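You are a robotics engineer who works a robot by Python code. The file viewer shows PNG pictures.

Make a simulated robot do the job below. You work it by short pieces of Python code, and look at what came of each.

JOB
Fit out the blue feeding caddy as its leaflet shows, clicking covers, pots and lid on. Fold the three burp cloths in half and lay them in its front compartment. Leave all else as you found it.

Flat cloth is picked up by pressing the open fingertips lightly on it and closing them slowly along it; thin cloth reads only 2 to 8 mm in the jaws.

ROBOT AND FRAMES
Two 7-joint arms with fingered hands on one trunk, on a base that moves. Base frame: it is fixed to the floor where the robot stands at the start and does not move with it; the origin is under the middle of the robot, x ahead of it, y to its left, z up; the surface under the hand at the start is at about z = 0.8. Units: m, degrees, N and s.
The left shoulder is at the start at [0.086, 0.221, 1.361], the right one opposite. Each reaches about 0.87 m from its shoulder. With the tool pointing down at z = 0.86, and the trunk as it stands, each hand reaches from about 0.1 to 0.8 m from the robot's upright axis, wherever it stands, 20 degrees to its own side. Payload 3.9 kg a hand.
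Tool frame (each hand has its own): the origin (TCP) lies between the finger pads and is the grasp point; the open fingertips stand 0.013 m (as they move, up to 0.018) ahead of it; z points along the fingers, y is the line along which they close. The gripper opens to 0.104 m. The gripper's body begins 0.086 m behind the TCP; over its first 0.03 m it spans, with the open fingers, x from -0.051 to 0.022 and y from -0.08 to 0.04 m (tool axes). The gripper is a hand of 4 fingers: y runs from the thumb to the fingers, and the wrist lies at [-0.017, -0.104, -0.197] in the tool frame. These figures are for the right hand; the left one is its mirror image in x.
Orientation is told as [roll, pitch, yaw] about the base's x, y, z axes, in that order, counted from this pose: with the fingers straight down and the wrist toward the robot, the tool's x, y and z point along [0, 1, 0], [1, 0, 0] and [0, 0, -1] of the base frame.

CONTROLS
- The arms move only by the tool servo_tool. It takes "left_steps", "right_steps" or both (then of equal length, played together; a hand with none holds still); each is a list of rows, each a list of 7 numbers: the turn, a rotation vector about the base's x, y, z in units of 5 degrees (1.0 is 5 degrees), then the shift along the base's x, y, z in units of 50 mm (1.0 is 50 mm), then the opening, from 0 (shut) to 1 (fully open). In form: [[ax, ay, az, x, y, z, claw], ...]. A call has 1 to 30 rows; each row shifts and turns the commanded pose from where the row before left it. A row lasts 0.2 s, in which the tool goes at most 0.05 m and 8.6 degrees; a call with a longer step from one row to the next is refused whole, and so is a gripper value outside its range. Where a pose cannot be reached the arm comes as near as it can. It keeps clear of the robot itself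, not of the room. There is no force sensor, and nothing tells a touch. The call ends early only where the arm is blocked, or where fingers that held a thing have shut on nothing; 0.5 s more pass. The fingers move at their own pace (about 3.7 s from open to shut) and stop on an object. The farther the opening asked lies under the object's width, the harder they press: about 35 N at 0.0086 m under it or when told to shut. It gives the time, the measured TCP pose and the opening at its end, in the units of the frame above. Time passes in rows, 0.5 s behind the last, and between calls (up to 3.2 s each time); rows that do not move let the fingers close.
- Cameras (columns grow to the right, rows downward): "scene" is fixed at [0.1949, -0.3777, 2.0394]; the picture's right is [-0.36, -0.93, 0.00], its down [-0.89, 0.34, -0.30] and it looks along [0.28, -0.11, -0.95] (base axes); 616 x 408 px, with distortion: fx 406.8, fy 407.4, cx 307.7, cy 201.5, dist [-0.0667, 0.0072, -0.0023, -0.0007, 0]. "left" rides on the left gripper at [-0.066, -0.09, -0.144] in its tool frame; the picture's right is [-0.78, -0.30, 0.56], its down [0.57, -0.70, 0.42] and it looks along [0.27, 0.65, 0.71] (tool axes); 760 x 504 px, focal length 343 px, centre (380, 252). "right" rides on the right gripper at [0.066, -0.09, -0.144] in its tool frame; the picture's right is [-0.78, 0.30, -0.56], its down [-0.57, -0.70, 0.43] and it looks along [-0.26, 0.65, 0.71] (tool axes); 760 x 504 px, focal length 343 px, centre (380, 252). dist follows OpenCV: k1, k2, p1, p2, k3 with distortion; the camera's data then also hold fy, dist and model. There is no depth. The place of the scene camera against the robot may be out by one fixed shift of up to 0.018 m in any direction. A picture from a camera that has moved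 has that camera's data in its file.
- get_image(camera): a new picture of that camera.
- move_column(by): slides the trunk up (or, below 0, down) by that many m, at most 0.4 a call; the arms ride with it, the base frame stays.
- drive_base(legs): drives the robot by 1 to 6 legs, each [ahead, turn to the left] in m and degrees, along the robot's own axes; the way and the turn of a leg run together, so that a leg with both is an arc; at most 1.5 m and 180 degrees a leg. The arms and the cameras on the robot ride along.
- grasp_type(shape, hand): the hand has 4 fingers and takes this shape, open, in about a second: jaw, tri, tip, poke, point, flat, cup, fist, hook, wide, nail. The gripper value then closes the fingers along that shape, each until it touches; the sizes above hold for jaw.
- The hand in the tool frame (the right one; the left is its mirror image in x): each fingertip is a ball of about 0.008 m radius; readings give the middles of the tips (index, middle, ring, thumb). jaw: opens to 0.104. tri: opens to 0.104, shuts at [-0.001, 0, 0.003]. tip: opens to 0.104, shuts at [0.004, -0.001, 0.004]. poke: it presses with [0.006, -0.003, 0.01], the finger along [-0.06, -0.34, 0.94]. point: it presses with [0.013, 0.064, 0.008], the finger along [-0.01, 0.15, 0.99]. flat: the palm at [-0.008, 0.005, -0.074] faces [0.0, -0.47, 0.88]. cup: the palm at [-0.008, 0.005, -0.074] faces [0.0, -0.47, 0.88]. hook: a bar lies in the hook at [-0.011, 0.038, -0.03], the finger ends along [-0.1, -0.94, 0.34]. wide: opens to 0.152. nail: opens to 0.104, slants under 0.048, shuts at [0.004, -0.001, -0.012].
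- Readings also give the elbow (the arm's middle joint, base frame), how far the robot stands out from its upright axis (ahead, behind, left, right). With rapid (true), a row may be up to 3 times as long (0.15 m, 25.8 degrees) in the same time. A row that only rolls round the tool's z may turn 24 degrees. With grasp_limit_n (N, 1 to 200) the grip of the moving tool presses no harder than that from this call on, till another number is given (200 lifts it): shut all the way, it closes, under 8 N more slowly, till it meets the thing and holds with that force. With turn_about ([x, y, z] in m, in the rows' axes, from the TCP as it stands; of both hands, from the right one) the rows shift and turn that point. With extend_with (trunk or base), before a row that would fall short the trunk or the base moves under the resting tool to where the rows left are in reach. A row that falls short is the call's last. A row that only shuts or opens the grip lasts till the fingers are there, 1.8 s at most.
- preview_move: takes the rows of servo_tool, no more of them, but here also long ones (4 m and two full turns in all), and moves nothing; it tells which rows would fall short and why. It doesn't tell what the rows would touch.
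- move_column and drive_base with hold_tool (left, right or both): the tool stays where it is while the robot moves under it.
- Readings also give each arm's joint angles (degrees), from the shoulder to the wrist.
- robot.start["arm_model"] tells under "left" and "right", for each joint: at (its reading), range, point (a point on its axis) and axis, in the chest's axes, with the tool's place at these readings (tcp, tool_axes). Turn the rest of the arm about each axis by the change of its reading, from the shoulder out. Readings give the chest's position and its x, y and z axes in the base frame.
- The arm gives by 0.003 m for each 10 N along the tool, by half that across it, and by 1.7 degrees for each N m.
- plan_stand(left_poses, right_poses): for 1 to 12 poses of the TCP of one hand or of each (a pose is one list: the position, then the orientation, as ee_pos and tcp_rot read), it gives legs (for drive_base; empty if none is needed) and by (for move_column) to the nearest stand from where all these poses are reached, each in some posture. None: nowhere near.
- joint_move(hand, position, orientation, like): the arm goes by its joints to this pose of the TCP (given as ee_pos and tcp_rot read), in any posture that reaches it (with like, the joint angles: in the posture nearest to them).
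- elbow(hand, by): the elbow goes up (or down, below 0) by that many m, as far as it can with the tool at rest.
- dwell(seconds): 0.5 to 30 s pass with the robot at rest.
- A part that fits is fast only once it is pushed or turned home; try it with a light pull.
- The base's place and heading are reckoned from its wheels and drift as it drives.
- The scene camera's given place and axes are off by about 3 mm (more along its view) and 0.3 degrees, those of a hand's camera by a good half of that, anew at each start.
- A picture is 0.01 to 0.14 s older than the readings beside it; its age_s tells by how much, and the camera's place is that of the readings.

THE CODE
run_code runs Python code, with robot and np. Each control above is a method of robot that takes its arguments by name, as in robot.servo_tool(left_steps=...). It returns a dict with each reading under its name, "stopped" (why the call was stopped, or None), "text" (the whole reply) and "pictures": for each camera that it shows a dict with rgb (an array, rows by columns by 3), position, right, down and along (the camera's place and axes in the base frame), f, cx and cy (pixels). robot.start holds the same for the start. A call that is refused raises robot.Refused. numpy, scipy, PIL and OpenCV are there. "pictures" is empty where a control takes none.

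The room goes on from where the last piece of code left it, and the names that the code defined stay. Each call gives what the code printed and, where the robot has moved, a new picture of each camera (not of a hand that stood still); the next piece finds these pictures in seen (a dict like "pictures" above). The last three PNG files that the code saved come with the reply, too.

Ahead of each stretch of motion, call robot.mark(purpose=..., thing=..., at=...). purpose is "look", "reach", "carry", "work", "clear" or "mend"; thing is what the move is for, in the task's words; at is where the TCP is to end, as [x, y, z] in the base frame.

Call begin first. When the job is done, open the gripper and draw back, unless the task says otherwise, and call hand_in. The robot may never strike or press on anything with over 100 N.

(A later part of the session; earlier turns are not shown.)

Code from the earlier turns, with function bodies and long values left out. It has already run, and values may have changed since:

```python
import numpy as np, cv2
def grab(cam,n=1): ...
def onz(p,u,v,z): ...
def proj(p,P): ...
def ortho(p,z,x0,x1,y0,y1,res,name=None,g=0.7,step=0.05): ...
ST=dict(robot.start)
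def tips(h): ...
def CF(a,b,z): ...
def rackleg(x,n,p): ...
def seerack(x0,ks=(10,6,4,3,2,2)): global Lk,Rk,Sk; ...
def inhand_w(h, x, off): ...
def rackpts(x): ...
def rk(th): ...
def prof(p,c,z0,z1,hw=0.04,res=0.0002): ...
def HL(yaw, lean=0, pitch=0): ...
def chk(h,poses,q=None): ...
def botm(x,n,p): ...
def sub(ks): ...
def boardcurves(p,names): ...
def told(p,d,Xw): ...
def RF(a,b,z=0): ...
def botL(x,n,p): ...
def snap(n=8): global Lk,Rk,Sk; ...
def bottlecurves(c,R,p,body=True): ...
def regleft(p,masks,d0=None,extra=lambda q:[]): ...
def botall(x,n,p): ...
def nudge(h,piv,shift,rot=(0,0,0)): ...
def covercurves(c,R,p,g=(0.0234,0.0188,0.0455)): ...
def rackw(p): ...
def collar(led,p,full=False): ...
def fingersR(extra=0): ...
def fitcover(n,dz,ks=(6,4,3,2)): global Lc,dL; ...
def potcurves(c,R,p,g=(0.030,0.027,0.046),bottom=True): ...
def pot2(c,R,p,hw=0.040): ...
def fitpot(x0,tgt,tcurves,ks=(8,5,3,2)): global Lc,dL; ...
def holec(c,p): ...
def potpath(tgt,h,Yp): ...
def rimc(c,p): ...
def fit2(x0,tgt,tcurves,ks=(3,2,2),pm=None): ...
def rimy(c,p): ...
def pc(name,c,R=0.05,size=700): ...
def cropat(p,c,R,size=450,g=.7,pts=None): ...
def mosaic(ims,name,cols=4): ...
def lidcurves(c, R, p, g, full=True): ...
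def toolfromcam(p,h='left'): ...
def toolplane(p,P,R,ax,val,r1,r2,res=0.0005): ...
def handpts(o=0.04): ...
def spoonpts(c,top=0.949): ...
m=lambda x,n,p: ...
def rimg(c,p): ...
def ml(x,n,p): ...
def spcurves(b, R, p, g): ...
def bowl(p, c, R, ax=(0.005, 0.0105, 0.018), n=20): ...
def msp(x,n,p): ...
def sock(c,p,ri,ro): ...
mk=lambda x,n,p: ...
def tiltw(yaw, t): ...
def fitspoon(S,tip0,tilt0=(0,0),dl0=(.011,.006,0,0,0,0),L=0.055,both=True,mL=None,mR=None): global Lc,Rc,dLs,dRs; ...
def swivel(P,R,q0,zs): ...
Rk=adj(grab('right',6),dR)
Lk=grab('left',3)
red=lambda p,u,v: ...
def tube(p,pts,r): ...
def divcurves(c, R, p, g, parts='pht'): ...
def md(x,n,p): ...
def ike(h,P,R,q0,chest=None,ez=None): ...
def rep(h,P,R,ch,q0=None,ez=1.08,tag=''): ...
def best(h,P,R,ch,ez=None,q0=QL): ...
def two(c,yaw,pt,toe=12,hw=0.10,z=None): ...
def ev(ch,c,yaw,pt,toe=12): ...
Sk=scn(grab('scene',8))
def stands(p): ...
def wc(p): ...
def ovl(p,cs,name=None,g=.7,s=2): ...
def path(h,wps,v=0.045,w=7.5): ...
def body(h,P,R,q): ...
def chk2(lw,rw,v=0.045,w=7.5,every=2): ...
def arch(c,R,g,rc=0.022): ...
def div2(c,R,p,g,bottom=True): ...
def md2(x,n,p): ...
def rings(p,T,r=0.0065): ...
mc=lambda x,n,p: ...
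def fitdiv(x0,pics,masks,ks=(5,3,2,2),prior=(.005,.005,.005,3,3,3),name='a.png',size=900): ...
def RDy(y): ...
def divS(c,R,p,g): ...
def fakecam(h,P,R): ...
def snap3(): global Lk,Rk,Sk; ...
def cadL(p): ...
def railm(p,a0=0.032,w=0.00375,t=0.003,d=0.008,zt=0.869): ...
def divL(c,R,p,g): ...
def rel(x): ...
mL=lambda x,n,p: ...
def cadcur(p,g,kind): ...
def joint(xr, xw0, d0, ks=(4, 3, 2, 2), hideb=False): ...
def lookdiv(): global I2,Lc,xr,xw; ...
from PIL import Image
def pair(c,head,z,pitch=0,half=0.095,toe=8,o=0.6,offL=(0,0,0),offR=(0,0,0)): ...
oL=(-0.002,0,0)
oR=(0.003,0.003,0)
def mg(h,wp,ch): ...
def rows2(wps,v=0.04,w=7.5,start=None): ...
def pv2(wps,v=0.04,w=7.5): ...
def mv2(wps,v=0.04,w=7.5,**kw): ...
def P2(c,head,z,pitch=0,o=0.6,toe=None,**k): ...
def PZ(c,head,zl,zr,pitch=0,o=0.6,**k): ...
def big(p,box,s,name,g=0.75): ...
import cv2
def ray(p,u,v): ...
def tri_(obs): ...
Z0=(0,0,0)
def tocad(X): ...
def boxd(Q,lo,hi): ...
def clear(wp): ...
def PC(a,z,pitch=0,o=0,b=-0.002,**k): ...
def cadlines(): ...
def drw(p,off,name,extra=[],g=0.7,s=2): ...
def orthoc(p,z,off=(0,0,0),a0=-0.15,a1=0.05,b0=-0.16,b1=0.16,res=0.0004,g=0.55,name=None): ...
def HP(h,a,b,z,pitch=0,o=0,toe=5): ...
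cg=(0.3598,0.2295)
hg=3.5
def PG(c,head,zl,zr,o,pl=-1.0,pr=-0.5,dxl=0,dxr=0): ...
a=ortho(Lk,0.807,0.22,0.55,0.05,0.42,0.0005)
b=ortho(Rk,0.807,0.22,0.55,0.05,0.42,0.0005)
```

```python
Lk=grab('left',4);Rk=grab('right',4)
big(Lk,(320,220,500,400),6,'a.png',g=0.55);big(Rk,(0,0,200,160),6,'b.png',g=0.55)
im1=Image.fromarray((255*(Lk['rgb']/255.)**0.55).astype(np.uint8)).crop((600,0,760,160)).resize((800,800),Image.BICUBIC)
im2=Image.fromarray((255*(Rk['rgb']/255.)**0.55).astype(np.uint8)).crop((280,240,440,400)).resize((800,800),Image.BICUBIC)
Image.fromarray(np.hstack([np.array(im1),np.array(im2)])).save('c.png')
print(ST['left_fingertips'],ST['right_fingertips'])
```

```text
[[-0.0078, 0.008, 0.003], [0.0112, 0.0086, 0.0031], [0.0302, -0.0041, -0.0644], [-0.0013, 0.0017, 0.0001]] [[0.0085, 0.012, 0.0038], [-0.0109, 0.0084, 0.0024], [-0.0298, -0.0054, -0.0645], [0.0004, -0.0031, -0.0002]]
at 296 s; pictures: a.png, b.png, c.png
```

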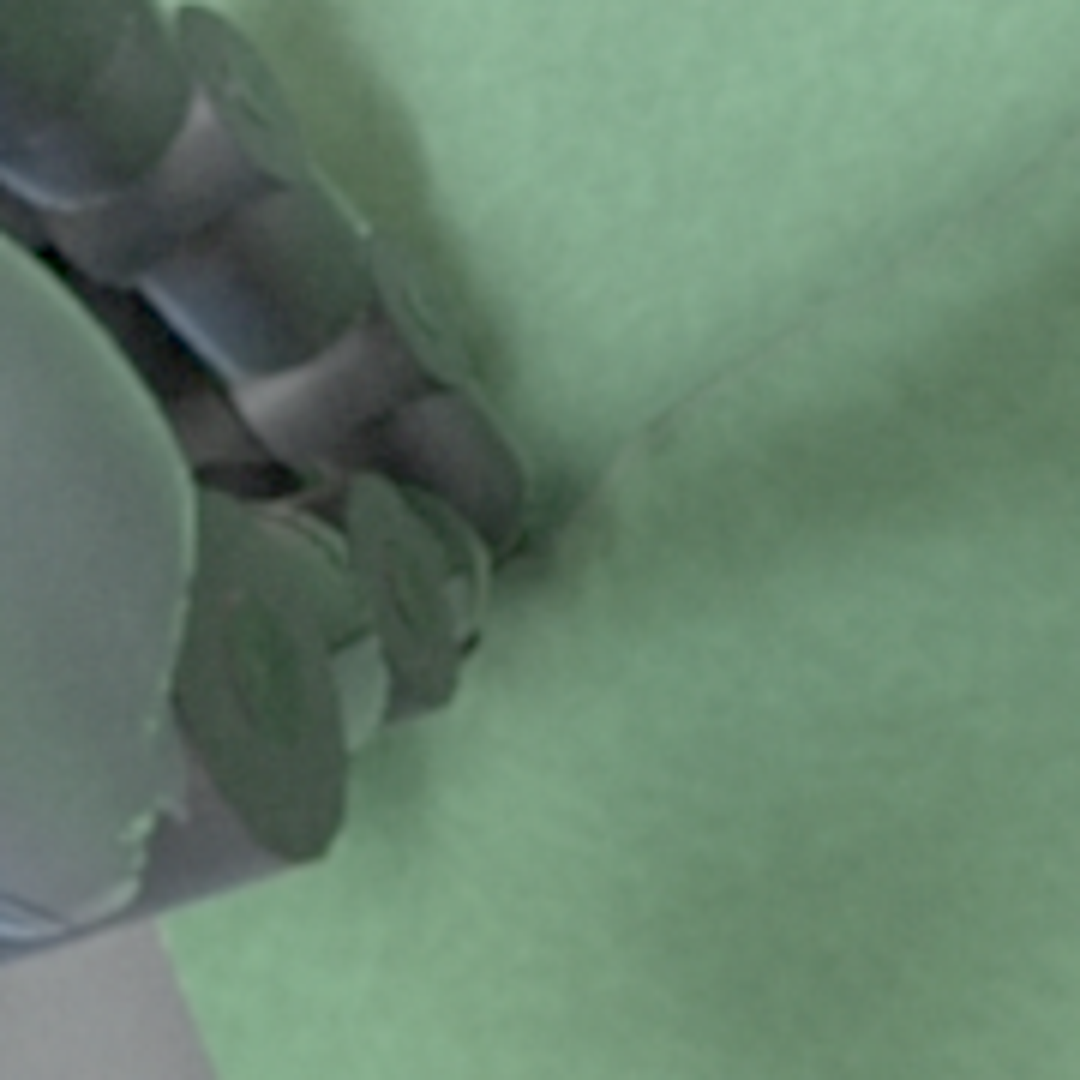

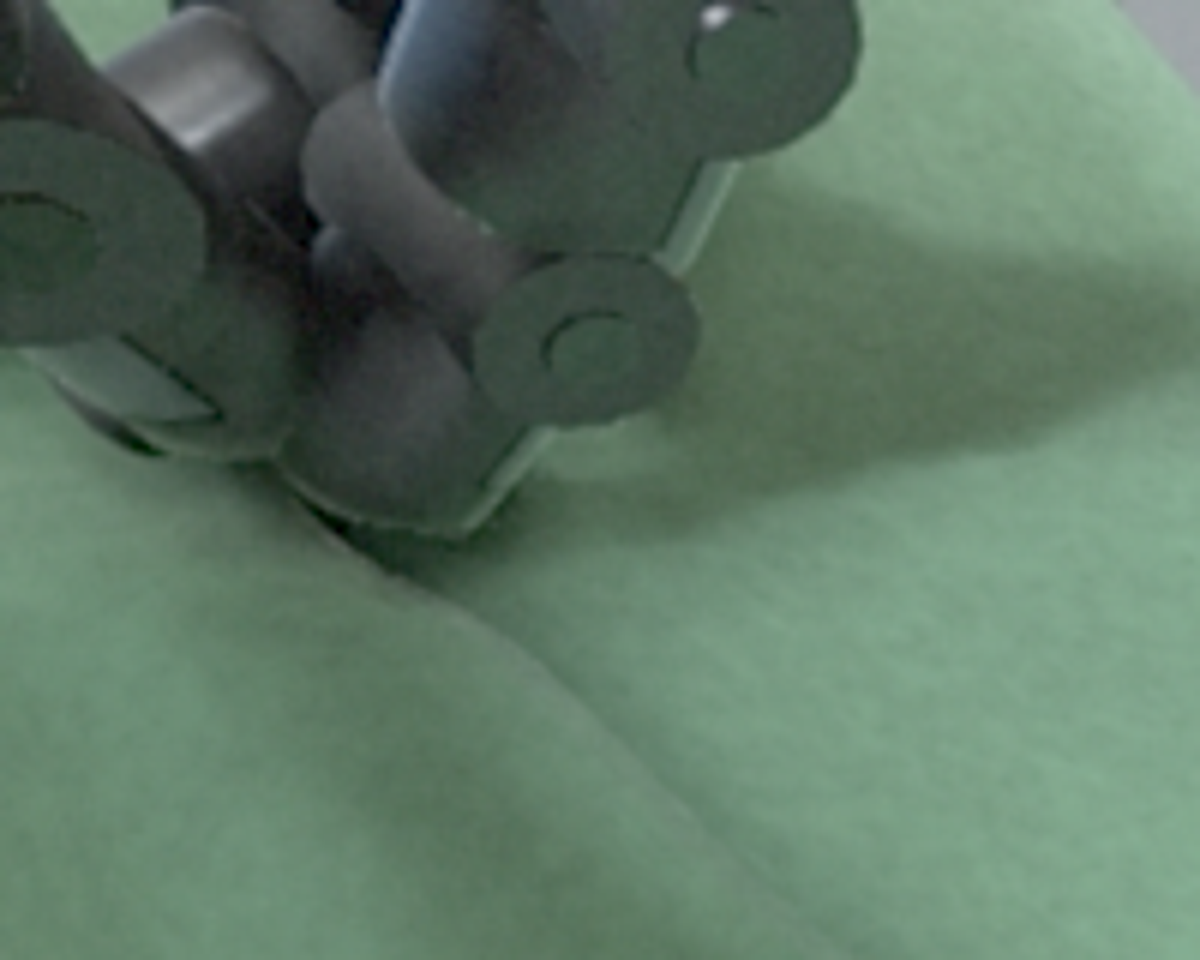

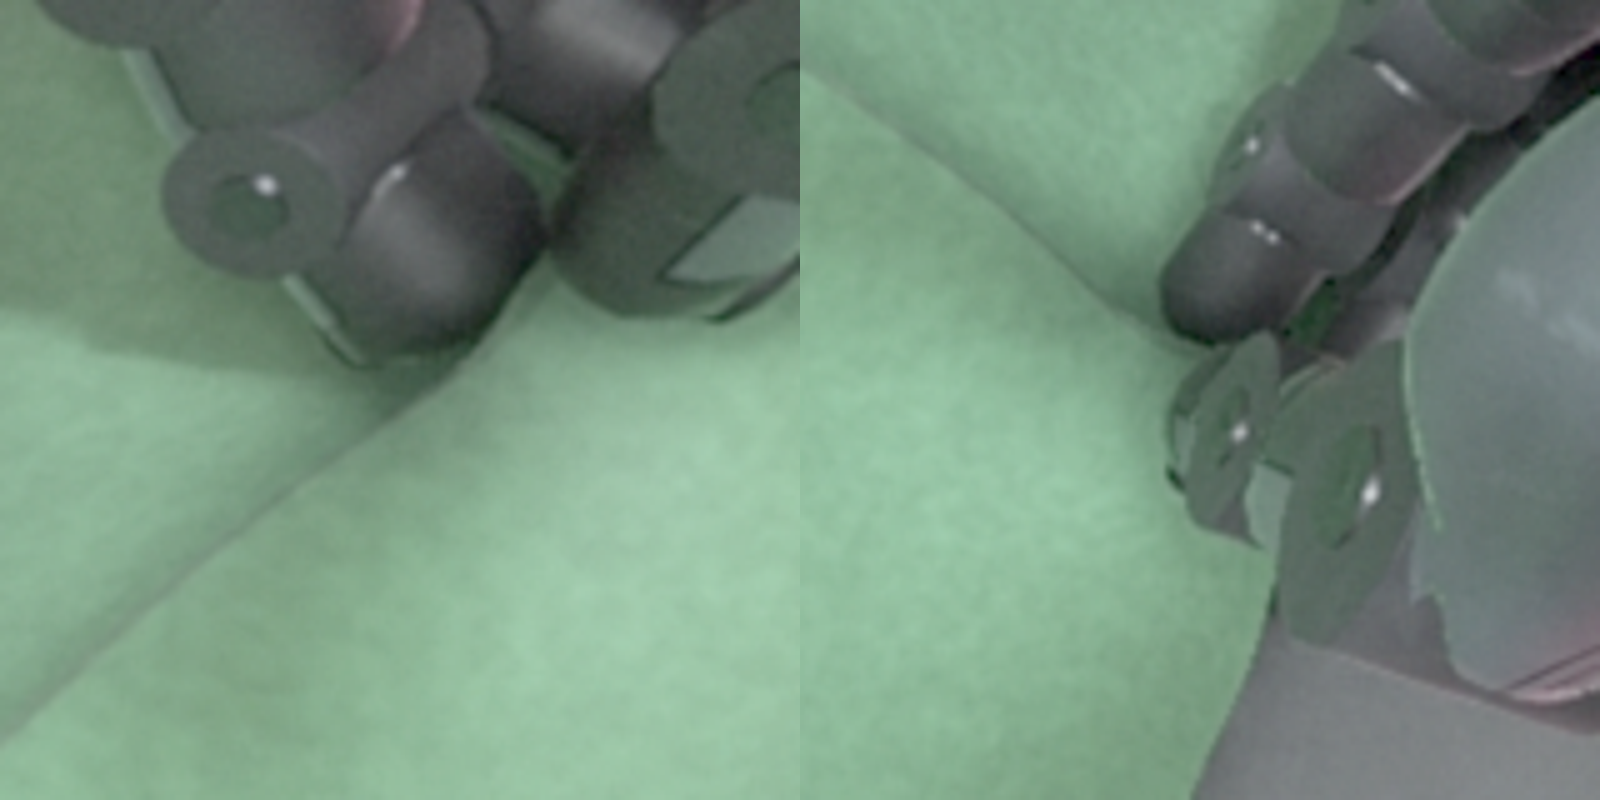

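```python
robot.mark(purpose='carry',thing='green burp cloth',at=[0.368,0.138,0.84])
r=mv2([(*PG(cg,hg,0.834,0.84,0.0,dxl=0.001,dxr=-0.001),3)])
print(ST['left_fingertips'],ST['right_fingertips'])
```

```text
left pos [0.352  0.3242 0.837 ] rot [0.0, -0.9, -1.8] open 0.0 err [-1.  -0.1  3. ] angerr [-0.1  0.1 -0.3] 
   q [53.1, 94.4, -115.0, 117.5, -17.0, -33.8, 127.2] elb [0.1118, 0.512, 1.3039]
right pos [0.3683 0.1378 0.8407] rot [-0.1, -0.4, 8.4] open 0.0025 err [0.7 0.1 0.7] angerr [-0.1  0.1 -0.1] 
   q [35.3, 0.2, -70.6, 78.1, -0.4, -68.4, 63.5] elb [0.06, -0.174, 1.043]
  stopped None t 297.1 chest [-0.1418, 0.0528, 1.276] base [-0.1434, 0.0518, -12.0]
[[-0.0066, 0.0083, 0.004], [0.0112, 0.0063, 0.0027], [0.0302, -0.0041, -0.0644], [-0.0006, 0.0012, -0.0017]] [[0.0079, 0.011, 0.0039], [-0.011, 0.0065, 0.003], [-0.0298, -0.0054, -0.0645], [0.0013, -0.0026, 0.0008]]
at 297 s; pictures: scene, right, left
```

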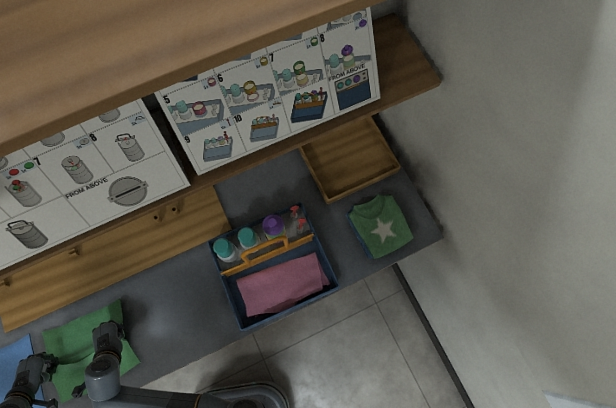

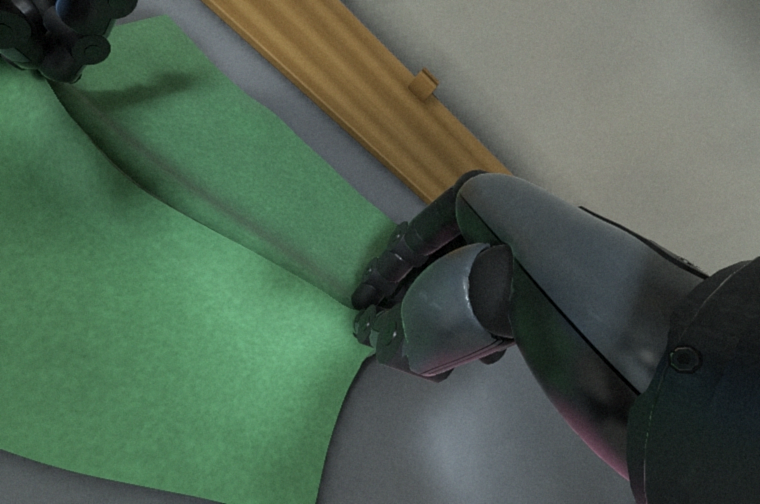

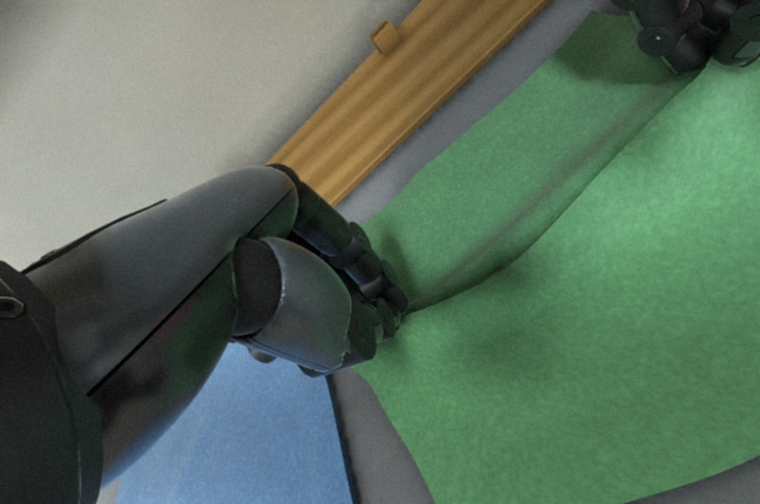

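```python
def PH(c,head,z,pitch=0,o=0): return PZ(c,head,z-0.005,z,pitch,o)
W=[(*PH(cg,hg,0.92),4),(*PH((0.36,0.19),hg,0.955),2),(*PH((0.36,0.10),hg,0.975),3)]
pv2(W)
robot.mark(purpose='carry',thing='green burp cloth',at=list(map(float,W[-1][1][0])))
r=mv2(W)
print(ST['left_fingertips'],ST['right_fingertips'])
```

```text
9 rows
every row is in reach
left fingertips at the last pose, as now bent (base frame): [[0.359, 0.188, 0.969], [0.358, 0.206, 0.97], [0.347, 0.225, 1.037], [0.352, 0.195, 0.974]]
right fingertips at the last pose, as now bent (base frame): [[0.379, 0.018, 0.971], [0.378, -0.002, 0.972], [0.369, -0.022, 1.039], [0.367, 0.009, 0.974]]
left pos [0.3513 0.1941 0.9733] rot [0.3, 0.1, -1.9] open 0.0 err [-0.9 -0.7  3.3] angerr [ 0.3  0.1 -0.4] 
   q [73.7, 94.8, -110.6, 143.4, 19.4, -57.6, 104.3] elb [0.1311, 0.498, 1.3361]
right pos [0.3701 0.008  0.9749] rot [-0.1, -0.1, 8.5] open 0.0025 err [ 1.3 -0.2 -0.1] angerr [-0.1 -0.1 -0. ] 
   q [37.5, 22.3, -57.4, 111.7, 15.1, -84.3, 53.4] elb [0.063, -0.2861, 1.0668]
  stopped None t 300.1 chest [-0.1414, 0.0529, 1.2735] base [-0.1434, 0.0518, -12.0]
[[-0.0066, 0.0083, 0.004], [0.0112, 0.0063, 0.0027], [0.0302, -0.0041, -0.0644], [-0.0002, 0.0006, 0.0003]] [[0.0079, 0.011, 0.0039], [-0.011, 0.0065, 0.003], [-0.0298, -0.0054, -0.0645], [0.0013, -0.0026, 0.0008]]
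at 300 s; pictures: scene, right, left
```

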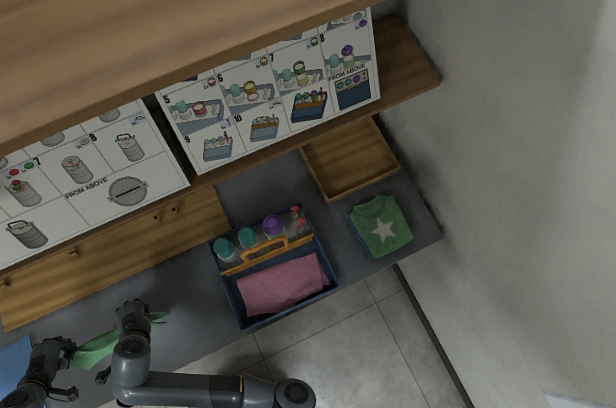

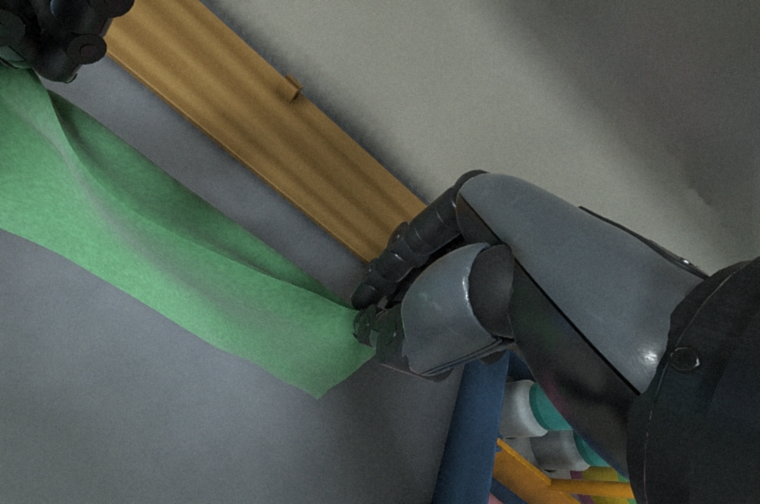

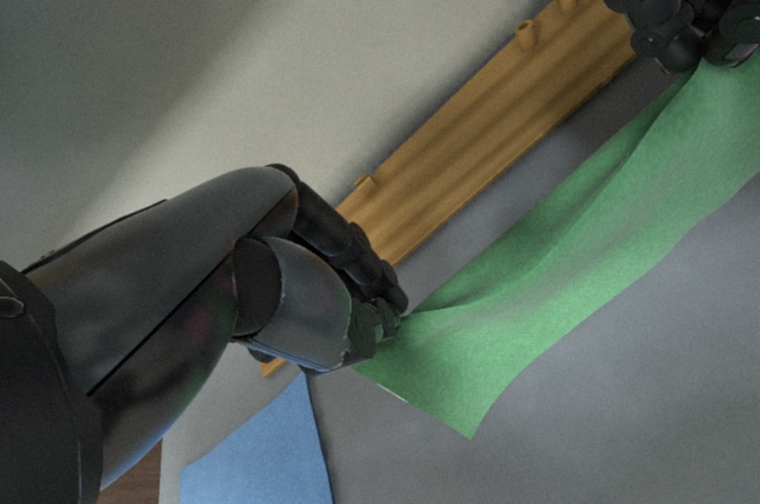

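```python
snap3()
big(Sk,(40,280,190,400),8,'c.png',g=0.6);big(Lk,(330,260,600,460),5,'a.png',g=0.6);big(Rk,(200,240,420,420),5,'b.png',g=0.6)
for nm,p,uv,off in (('near left',Lk,(472,438),oL),('near right',Rk,(318,399),oR)):
    for z in (0.83,0.845,0.86): print(nm,z,np.round(onz(p,*uv,z)-np.array(off),3))
def PCz(a,z,pitch=0,o=0,b=0.0,dl=-0.004): 
    return PZ(CF(a,b,0)[:2],3,z+dl,z,pitch,o)
W=[(*PH((0.355,-0.03),3.5,1.018),4),(*PCz(-0.07,1.02,0,b=0.03),8),(*PCz(-0.07,1.012,0),2),(*PCz(-0.075,0.965,0),3)]
pv2(W);chk2([w[0] for w in W],[w[1] for w in W],every=2)
```

```text
near left 0.83 [0.313 0.226 0.83 ]
near left 0.845 [0.31  0.221 0.845]
near left 0.86 [0.308 0.216 0.86 ]
near right 0.83 [ 0.368 -0.038  0.83 ]
near right 0.845 [ 0.363 -0.033  0.845]
near right 0.86 [ 0.358 -0.028  0.86 ]
17 rows
every row is in reach
left fingertips at the last pose, as now bent (base frame): [[0.33, -0.267, 0.961], [0.328, -0.249, 0.962], [0.318, -0.23, 1.029], [0.323, -0.26, 0.965]]
right fingertips at the last pose, as now bent (base frame): [[0.348, -0.437, 0.962], [0.346, -0.456, 0.963], [0.337, -0.477, 1.03], [0.335, -0.446, 0.965]]
0 L [0.35 0.16 0.98] e0.000 m 0 sh0.210 | R [ 0.37 -0.02  0.99] e0.000 m28 sh0.210 | gap 0.022
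2 L [0.35 0.1  1.  ] e0.000 m 2 sh0.215 | R [ 0.37 -0.09  1.01] e0.000 m22 sh0.215 | gap 0.022
4 L [0.34 0.02 1.01] e0.000 m 8 sh0.192 | R [ 0.36 -0.16  1.02] e0.000 m19 sh0.226 | gap 0.022
6 L [ 0.34 -0.06  1.01] e0.000 m18 sh0.172 | R [ 0.35 -0.25  1.02] e0.000 m19 sh0.241 | gap 0.022
8 L [ 0.33 -0.15  1.02] e0.000 m29 sh0.176 | R [ 0.35 -0.33  1.02] e0.000 m24 sh0.255 | gap 0.022
10 L [ 0.33 -0.23  1.02] e0.000 m30 sh0.204 | R [ 0.34 -0.42  1.02] e0.000 m32 sh0.271 | gap 0.022
12 L [ 0.33 -0.26  0.98] e0.000 m28 sh0.223 | R [ 0.34 -0.45  0.99] e0.000 m38 sh0.277 | gap 0.022
13 L [ 0.32 -0.26  0.96] e0.000 m26 sh0.227 | R [ 0.34 -0.45  0.96] e0.000 m39 sh0.284 | gap 0.022
[ 89.   3. -96.  81.  53. -80. 116.] [  8.  59.  -8. 105.  61. -61.  -1.]
at 302 s; pictures: scene, c.png, a.png, b.png
```

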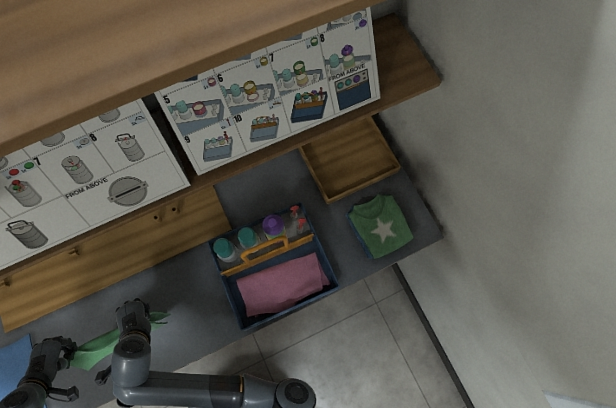

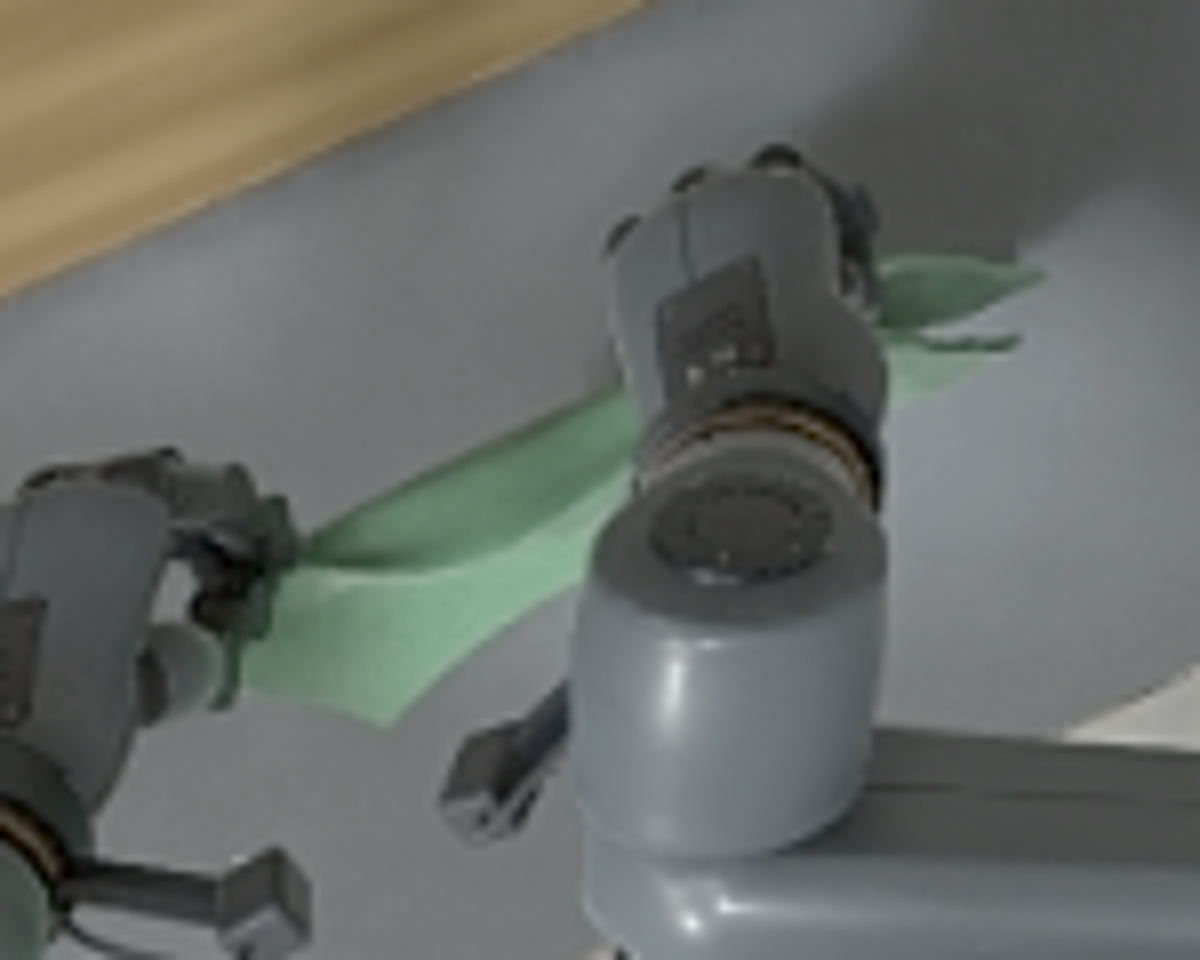

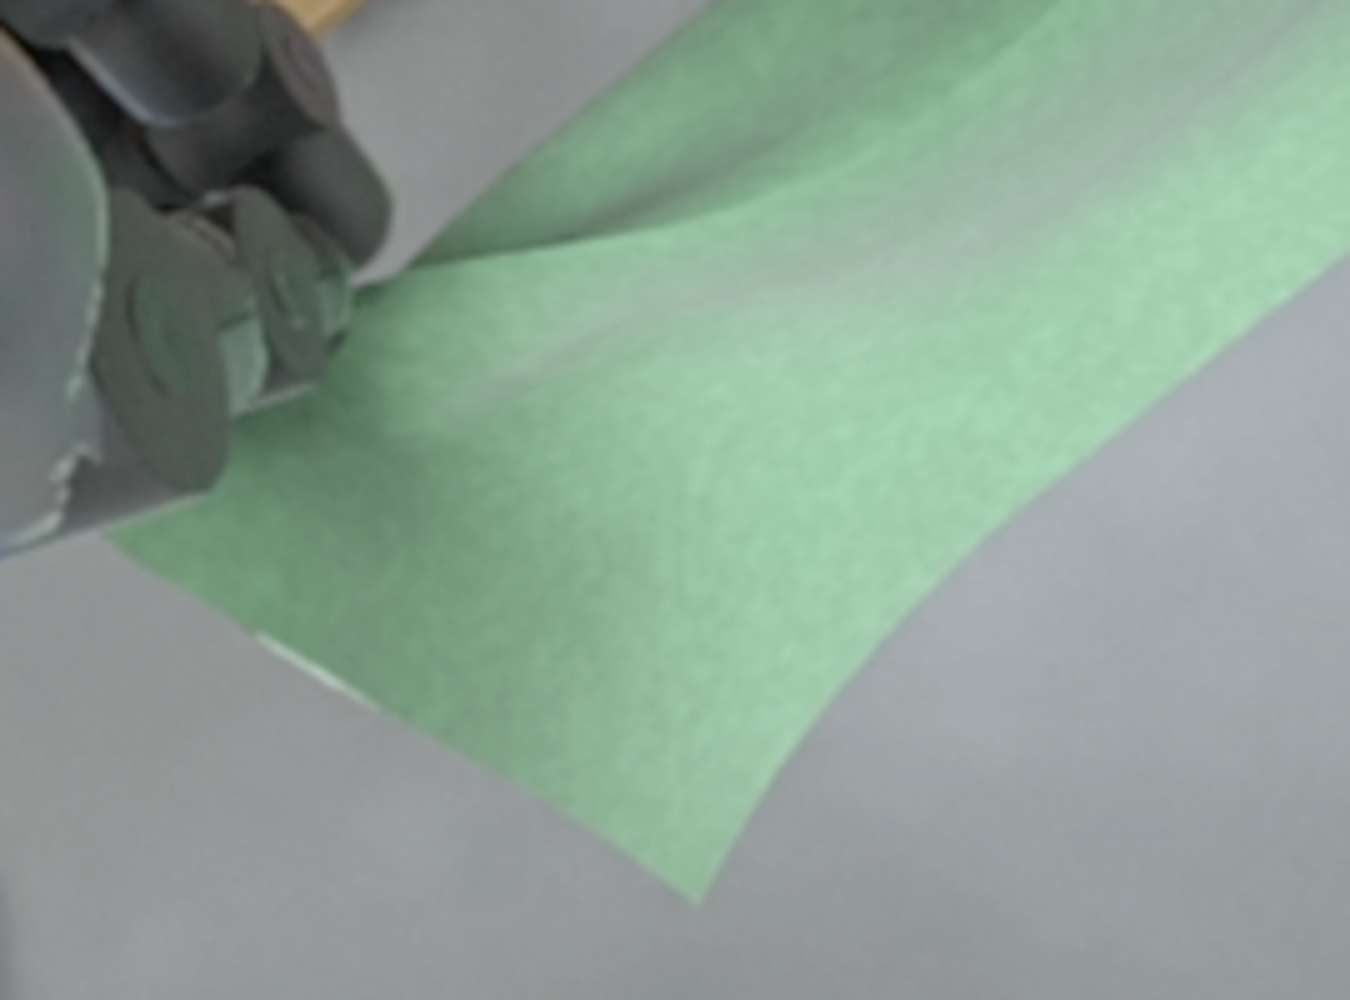

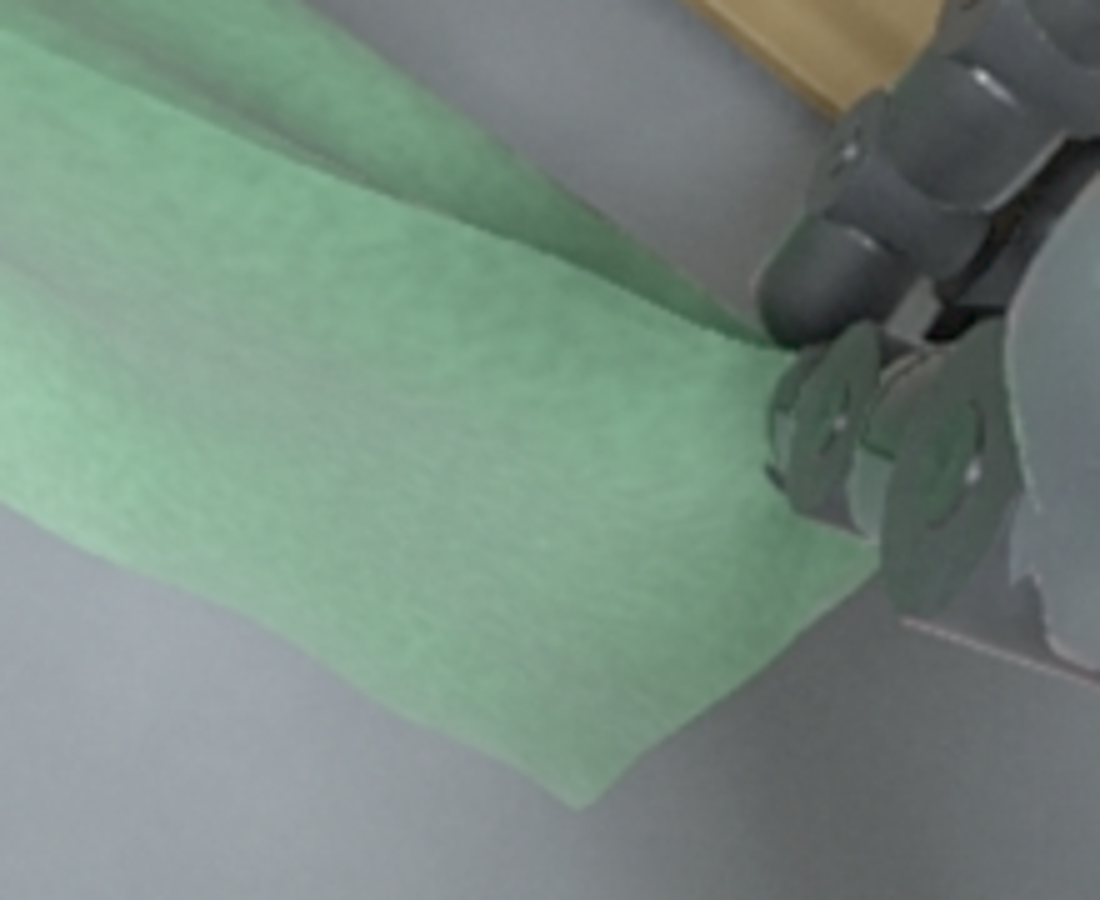

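```python
def sp(x,y): return (40+x/8-.5,280+y/8-.5)
print('near left',tri_([(Lk,(469,440.5),oL),(Sk,sp(385,728),Z0)]))
print('near right',tri_([(Rk,(315.5,401.5),oR),(Sk,sp(1018,343),Z0)]))
for z in (0.84,0.85): print('far right',np.round(onz(Sk,*sp(1045,275),z),3))
# rectified side-by-side view on a vertical plane through the pinches
def vplane(p,off,c,head,y0=0.16,z0=1.0,z1=0.82,res=0.0005,dx=0):
    B=np.arange(y0,-y0,-res);Z=np.arange(z0,z1,-res);bb,zz=np.meshgrid(B,Z)
    cs,sn=np.cos(np.radians(head)),np.sin(np.radians(head))
    X=np.stack([c[0]+dx*cs-sn*bb+off[0],c[1]+dx*sn+cs*bb+off[1],zz+off[2]],-1)
    uv=np.array(proj(p,X.reshape(-1,3))).reshape(*bb.shape,2).astype(np.float32)
    im=np.ascontiguousarray(cv2.remap((255*(p['rgb']/255.)**0.7).astype(np.uint8),uv[...,0],uv[...,1],cv2.INTER_CUBIC))
    for z in np.arange(0.82,z0,0.02):
        cv2.putText(im,'%.2f'%z,(0,int((z0-z)/res)+4),0,0.4,(255,255,0),1)
        for b in np.arange(-0.14,0.15,0.02): cv2.circle(im,(int((y0-b)/res),int((z0-z)/res)),1,(255,255,0),-1)
    return im
Image.fromarray(np.vstack([np.hstack([vplane(Lk,(-0.003,0,-0.003),(0.36,0.10),hg,dx=d),vplane(Rk,oR,(0.36,0.10),hg,dx=d)]) for d in (0.004,-0.015)])).save('a.png')
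```

```text
near left (array([0.3035, 0.212 , 0.8805]), [0.0001, 0.0001])
near right (array([ 0.3518, -0.0231,  0.8719]), [0.0007, 0.0007])
far right [ 0.376 -0.029  0.84 ]
far right [ 0.374 -0.031  0.85 ]
at 302 s; pictures: a.png
```

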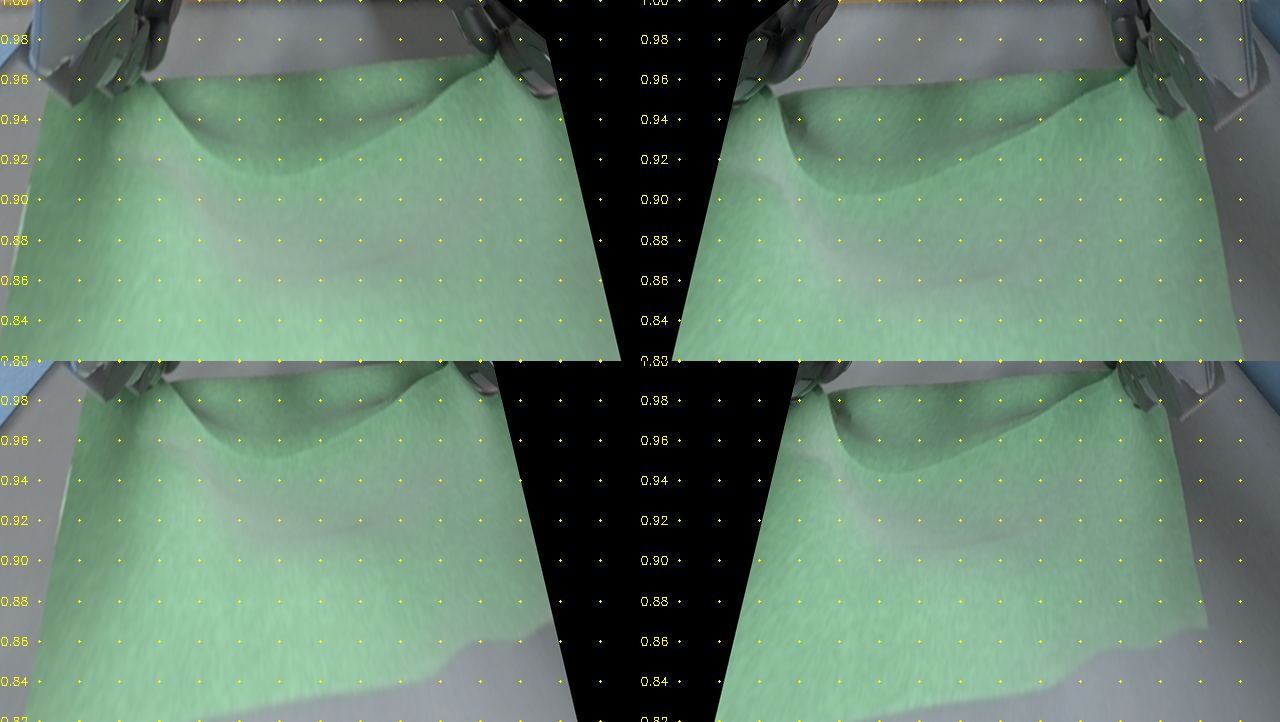

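```python
W=[(*PH((0.355,-0.03),3.5,1.0),4),(*PCz(-0.06,1.003,0,b=0.03),8),(*PCz(-0.06,0.995,0),2),(*PCz(-0.062,0.945,0),3),(*PCz(-0.112,0.93,6),3)]
for w in W[2:]: print(clear(w))
robot.mark(purpose='carry',thing='green burp cloth',at=list(map(float,W[-1][1][0])))
r=mv2(W)
print(ST['left_fingertips'],ST['right_fingertips'])
```

```text
l: postL 47 bottles 97 wL 114 | r: postR 48 spoons 75 pots 91
l: postL 45 wL 68 bottles 74 | r: postR 45 spoons 65 wR 71
l: front 45 wL 55 postL 86 | r: front 49 wR 58 postR 86
left pos [ 0.2853 -0.2621  0.9298] rot [-0.6, 6.3, -2.3] open 0.0 err [-0.4 -0.6  3.8] angerr [-0.1  0.3 -0.3] 
   q [84.9, 1.5, -94.9, 80.9, 53.7, -79.7, 115.9] elb [0.2359, 0.097, 1.2349]
right pos [ 0.3015 -0.4482  0.9307] rot [0.7, 6.1, 8.0] open 0.0025 err [0.9 0.  0.7] angerr [ 0.2  0.1 -0. ] 
   q [5.0, 65.3, -12.6, 105.8, 64.6, -59.2, 1.0] elb [-0.1279, -0.4442, 1.1499]
  stopped None t 306.7 chest [-0.1414, 0.0523, 1.274] base [-0.1434, 0.0518, -12.0]
[[-0.0066, 0.0083, 0.004], [0.0112, 0.0063, 0.0027], [0.0302, -0.0041, -0.0644], [-0.0002, 0.0006, 0.0003]] [[0.0079, 0.011, 0.0039], [-0.0108, 0.0067, 0.0024], [-0.0298, -0.0054, -0.0645], [0.0013, -0.0026, 0.0008]]
at 307 s; pictures: scene, right, left
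```

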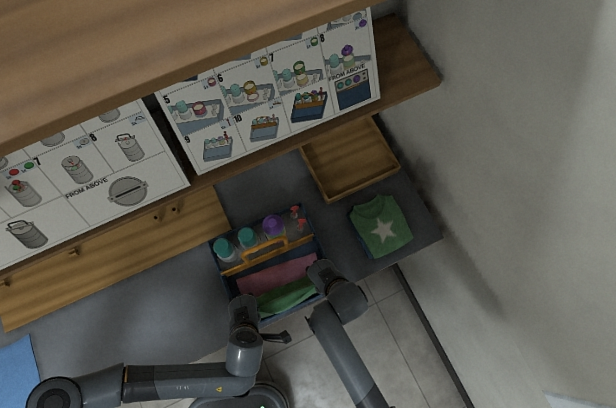

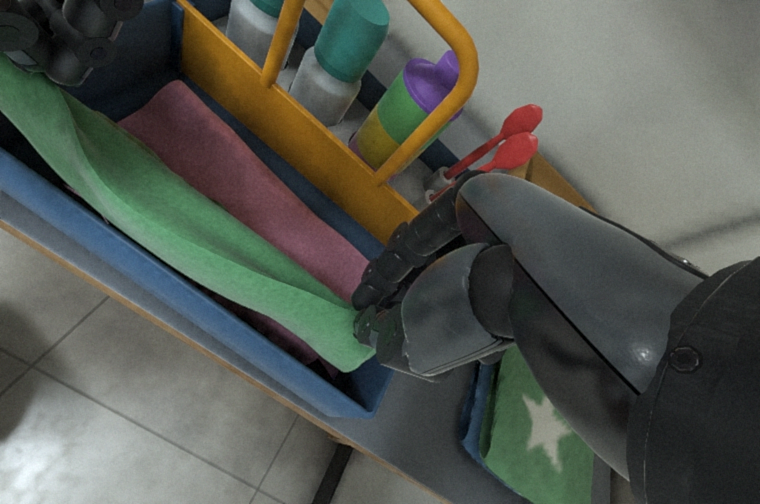

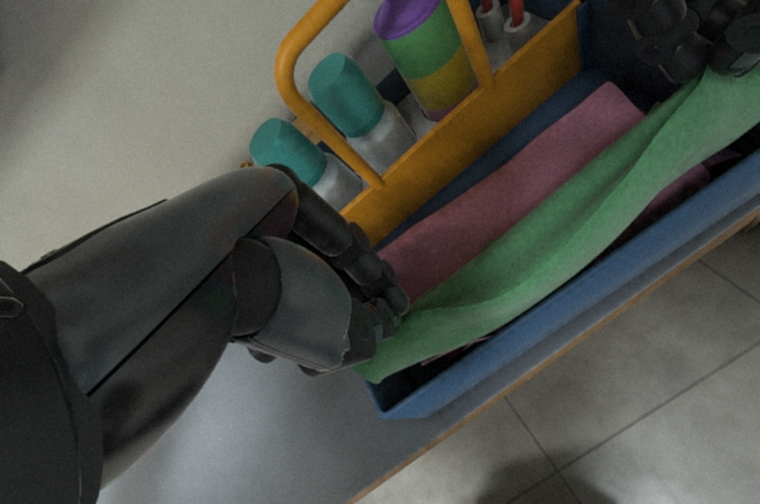

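```python
snap3()
big(Sk,(215,235,355,345),9,'c.png',g=0.6);big(Lk,(330,60,760,440),3,'a.png',g=0.5);big(Rk,(0,40,430,430),3,'b.png',g=0.5)
```

```text
at 307 s; pictures: c.png, a.png, b.png
```

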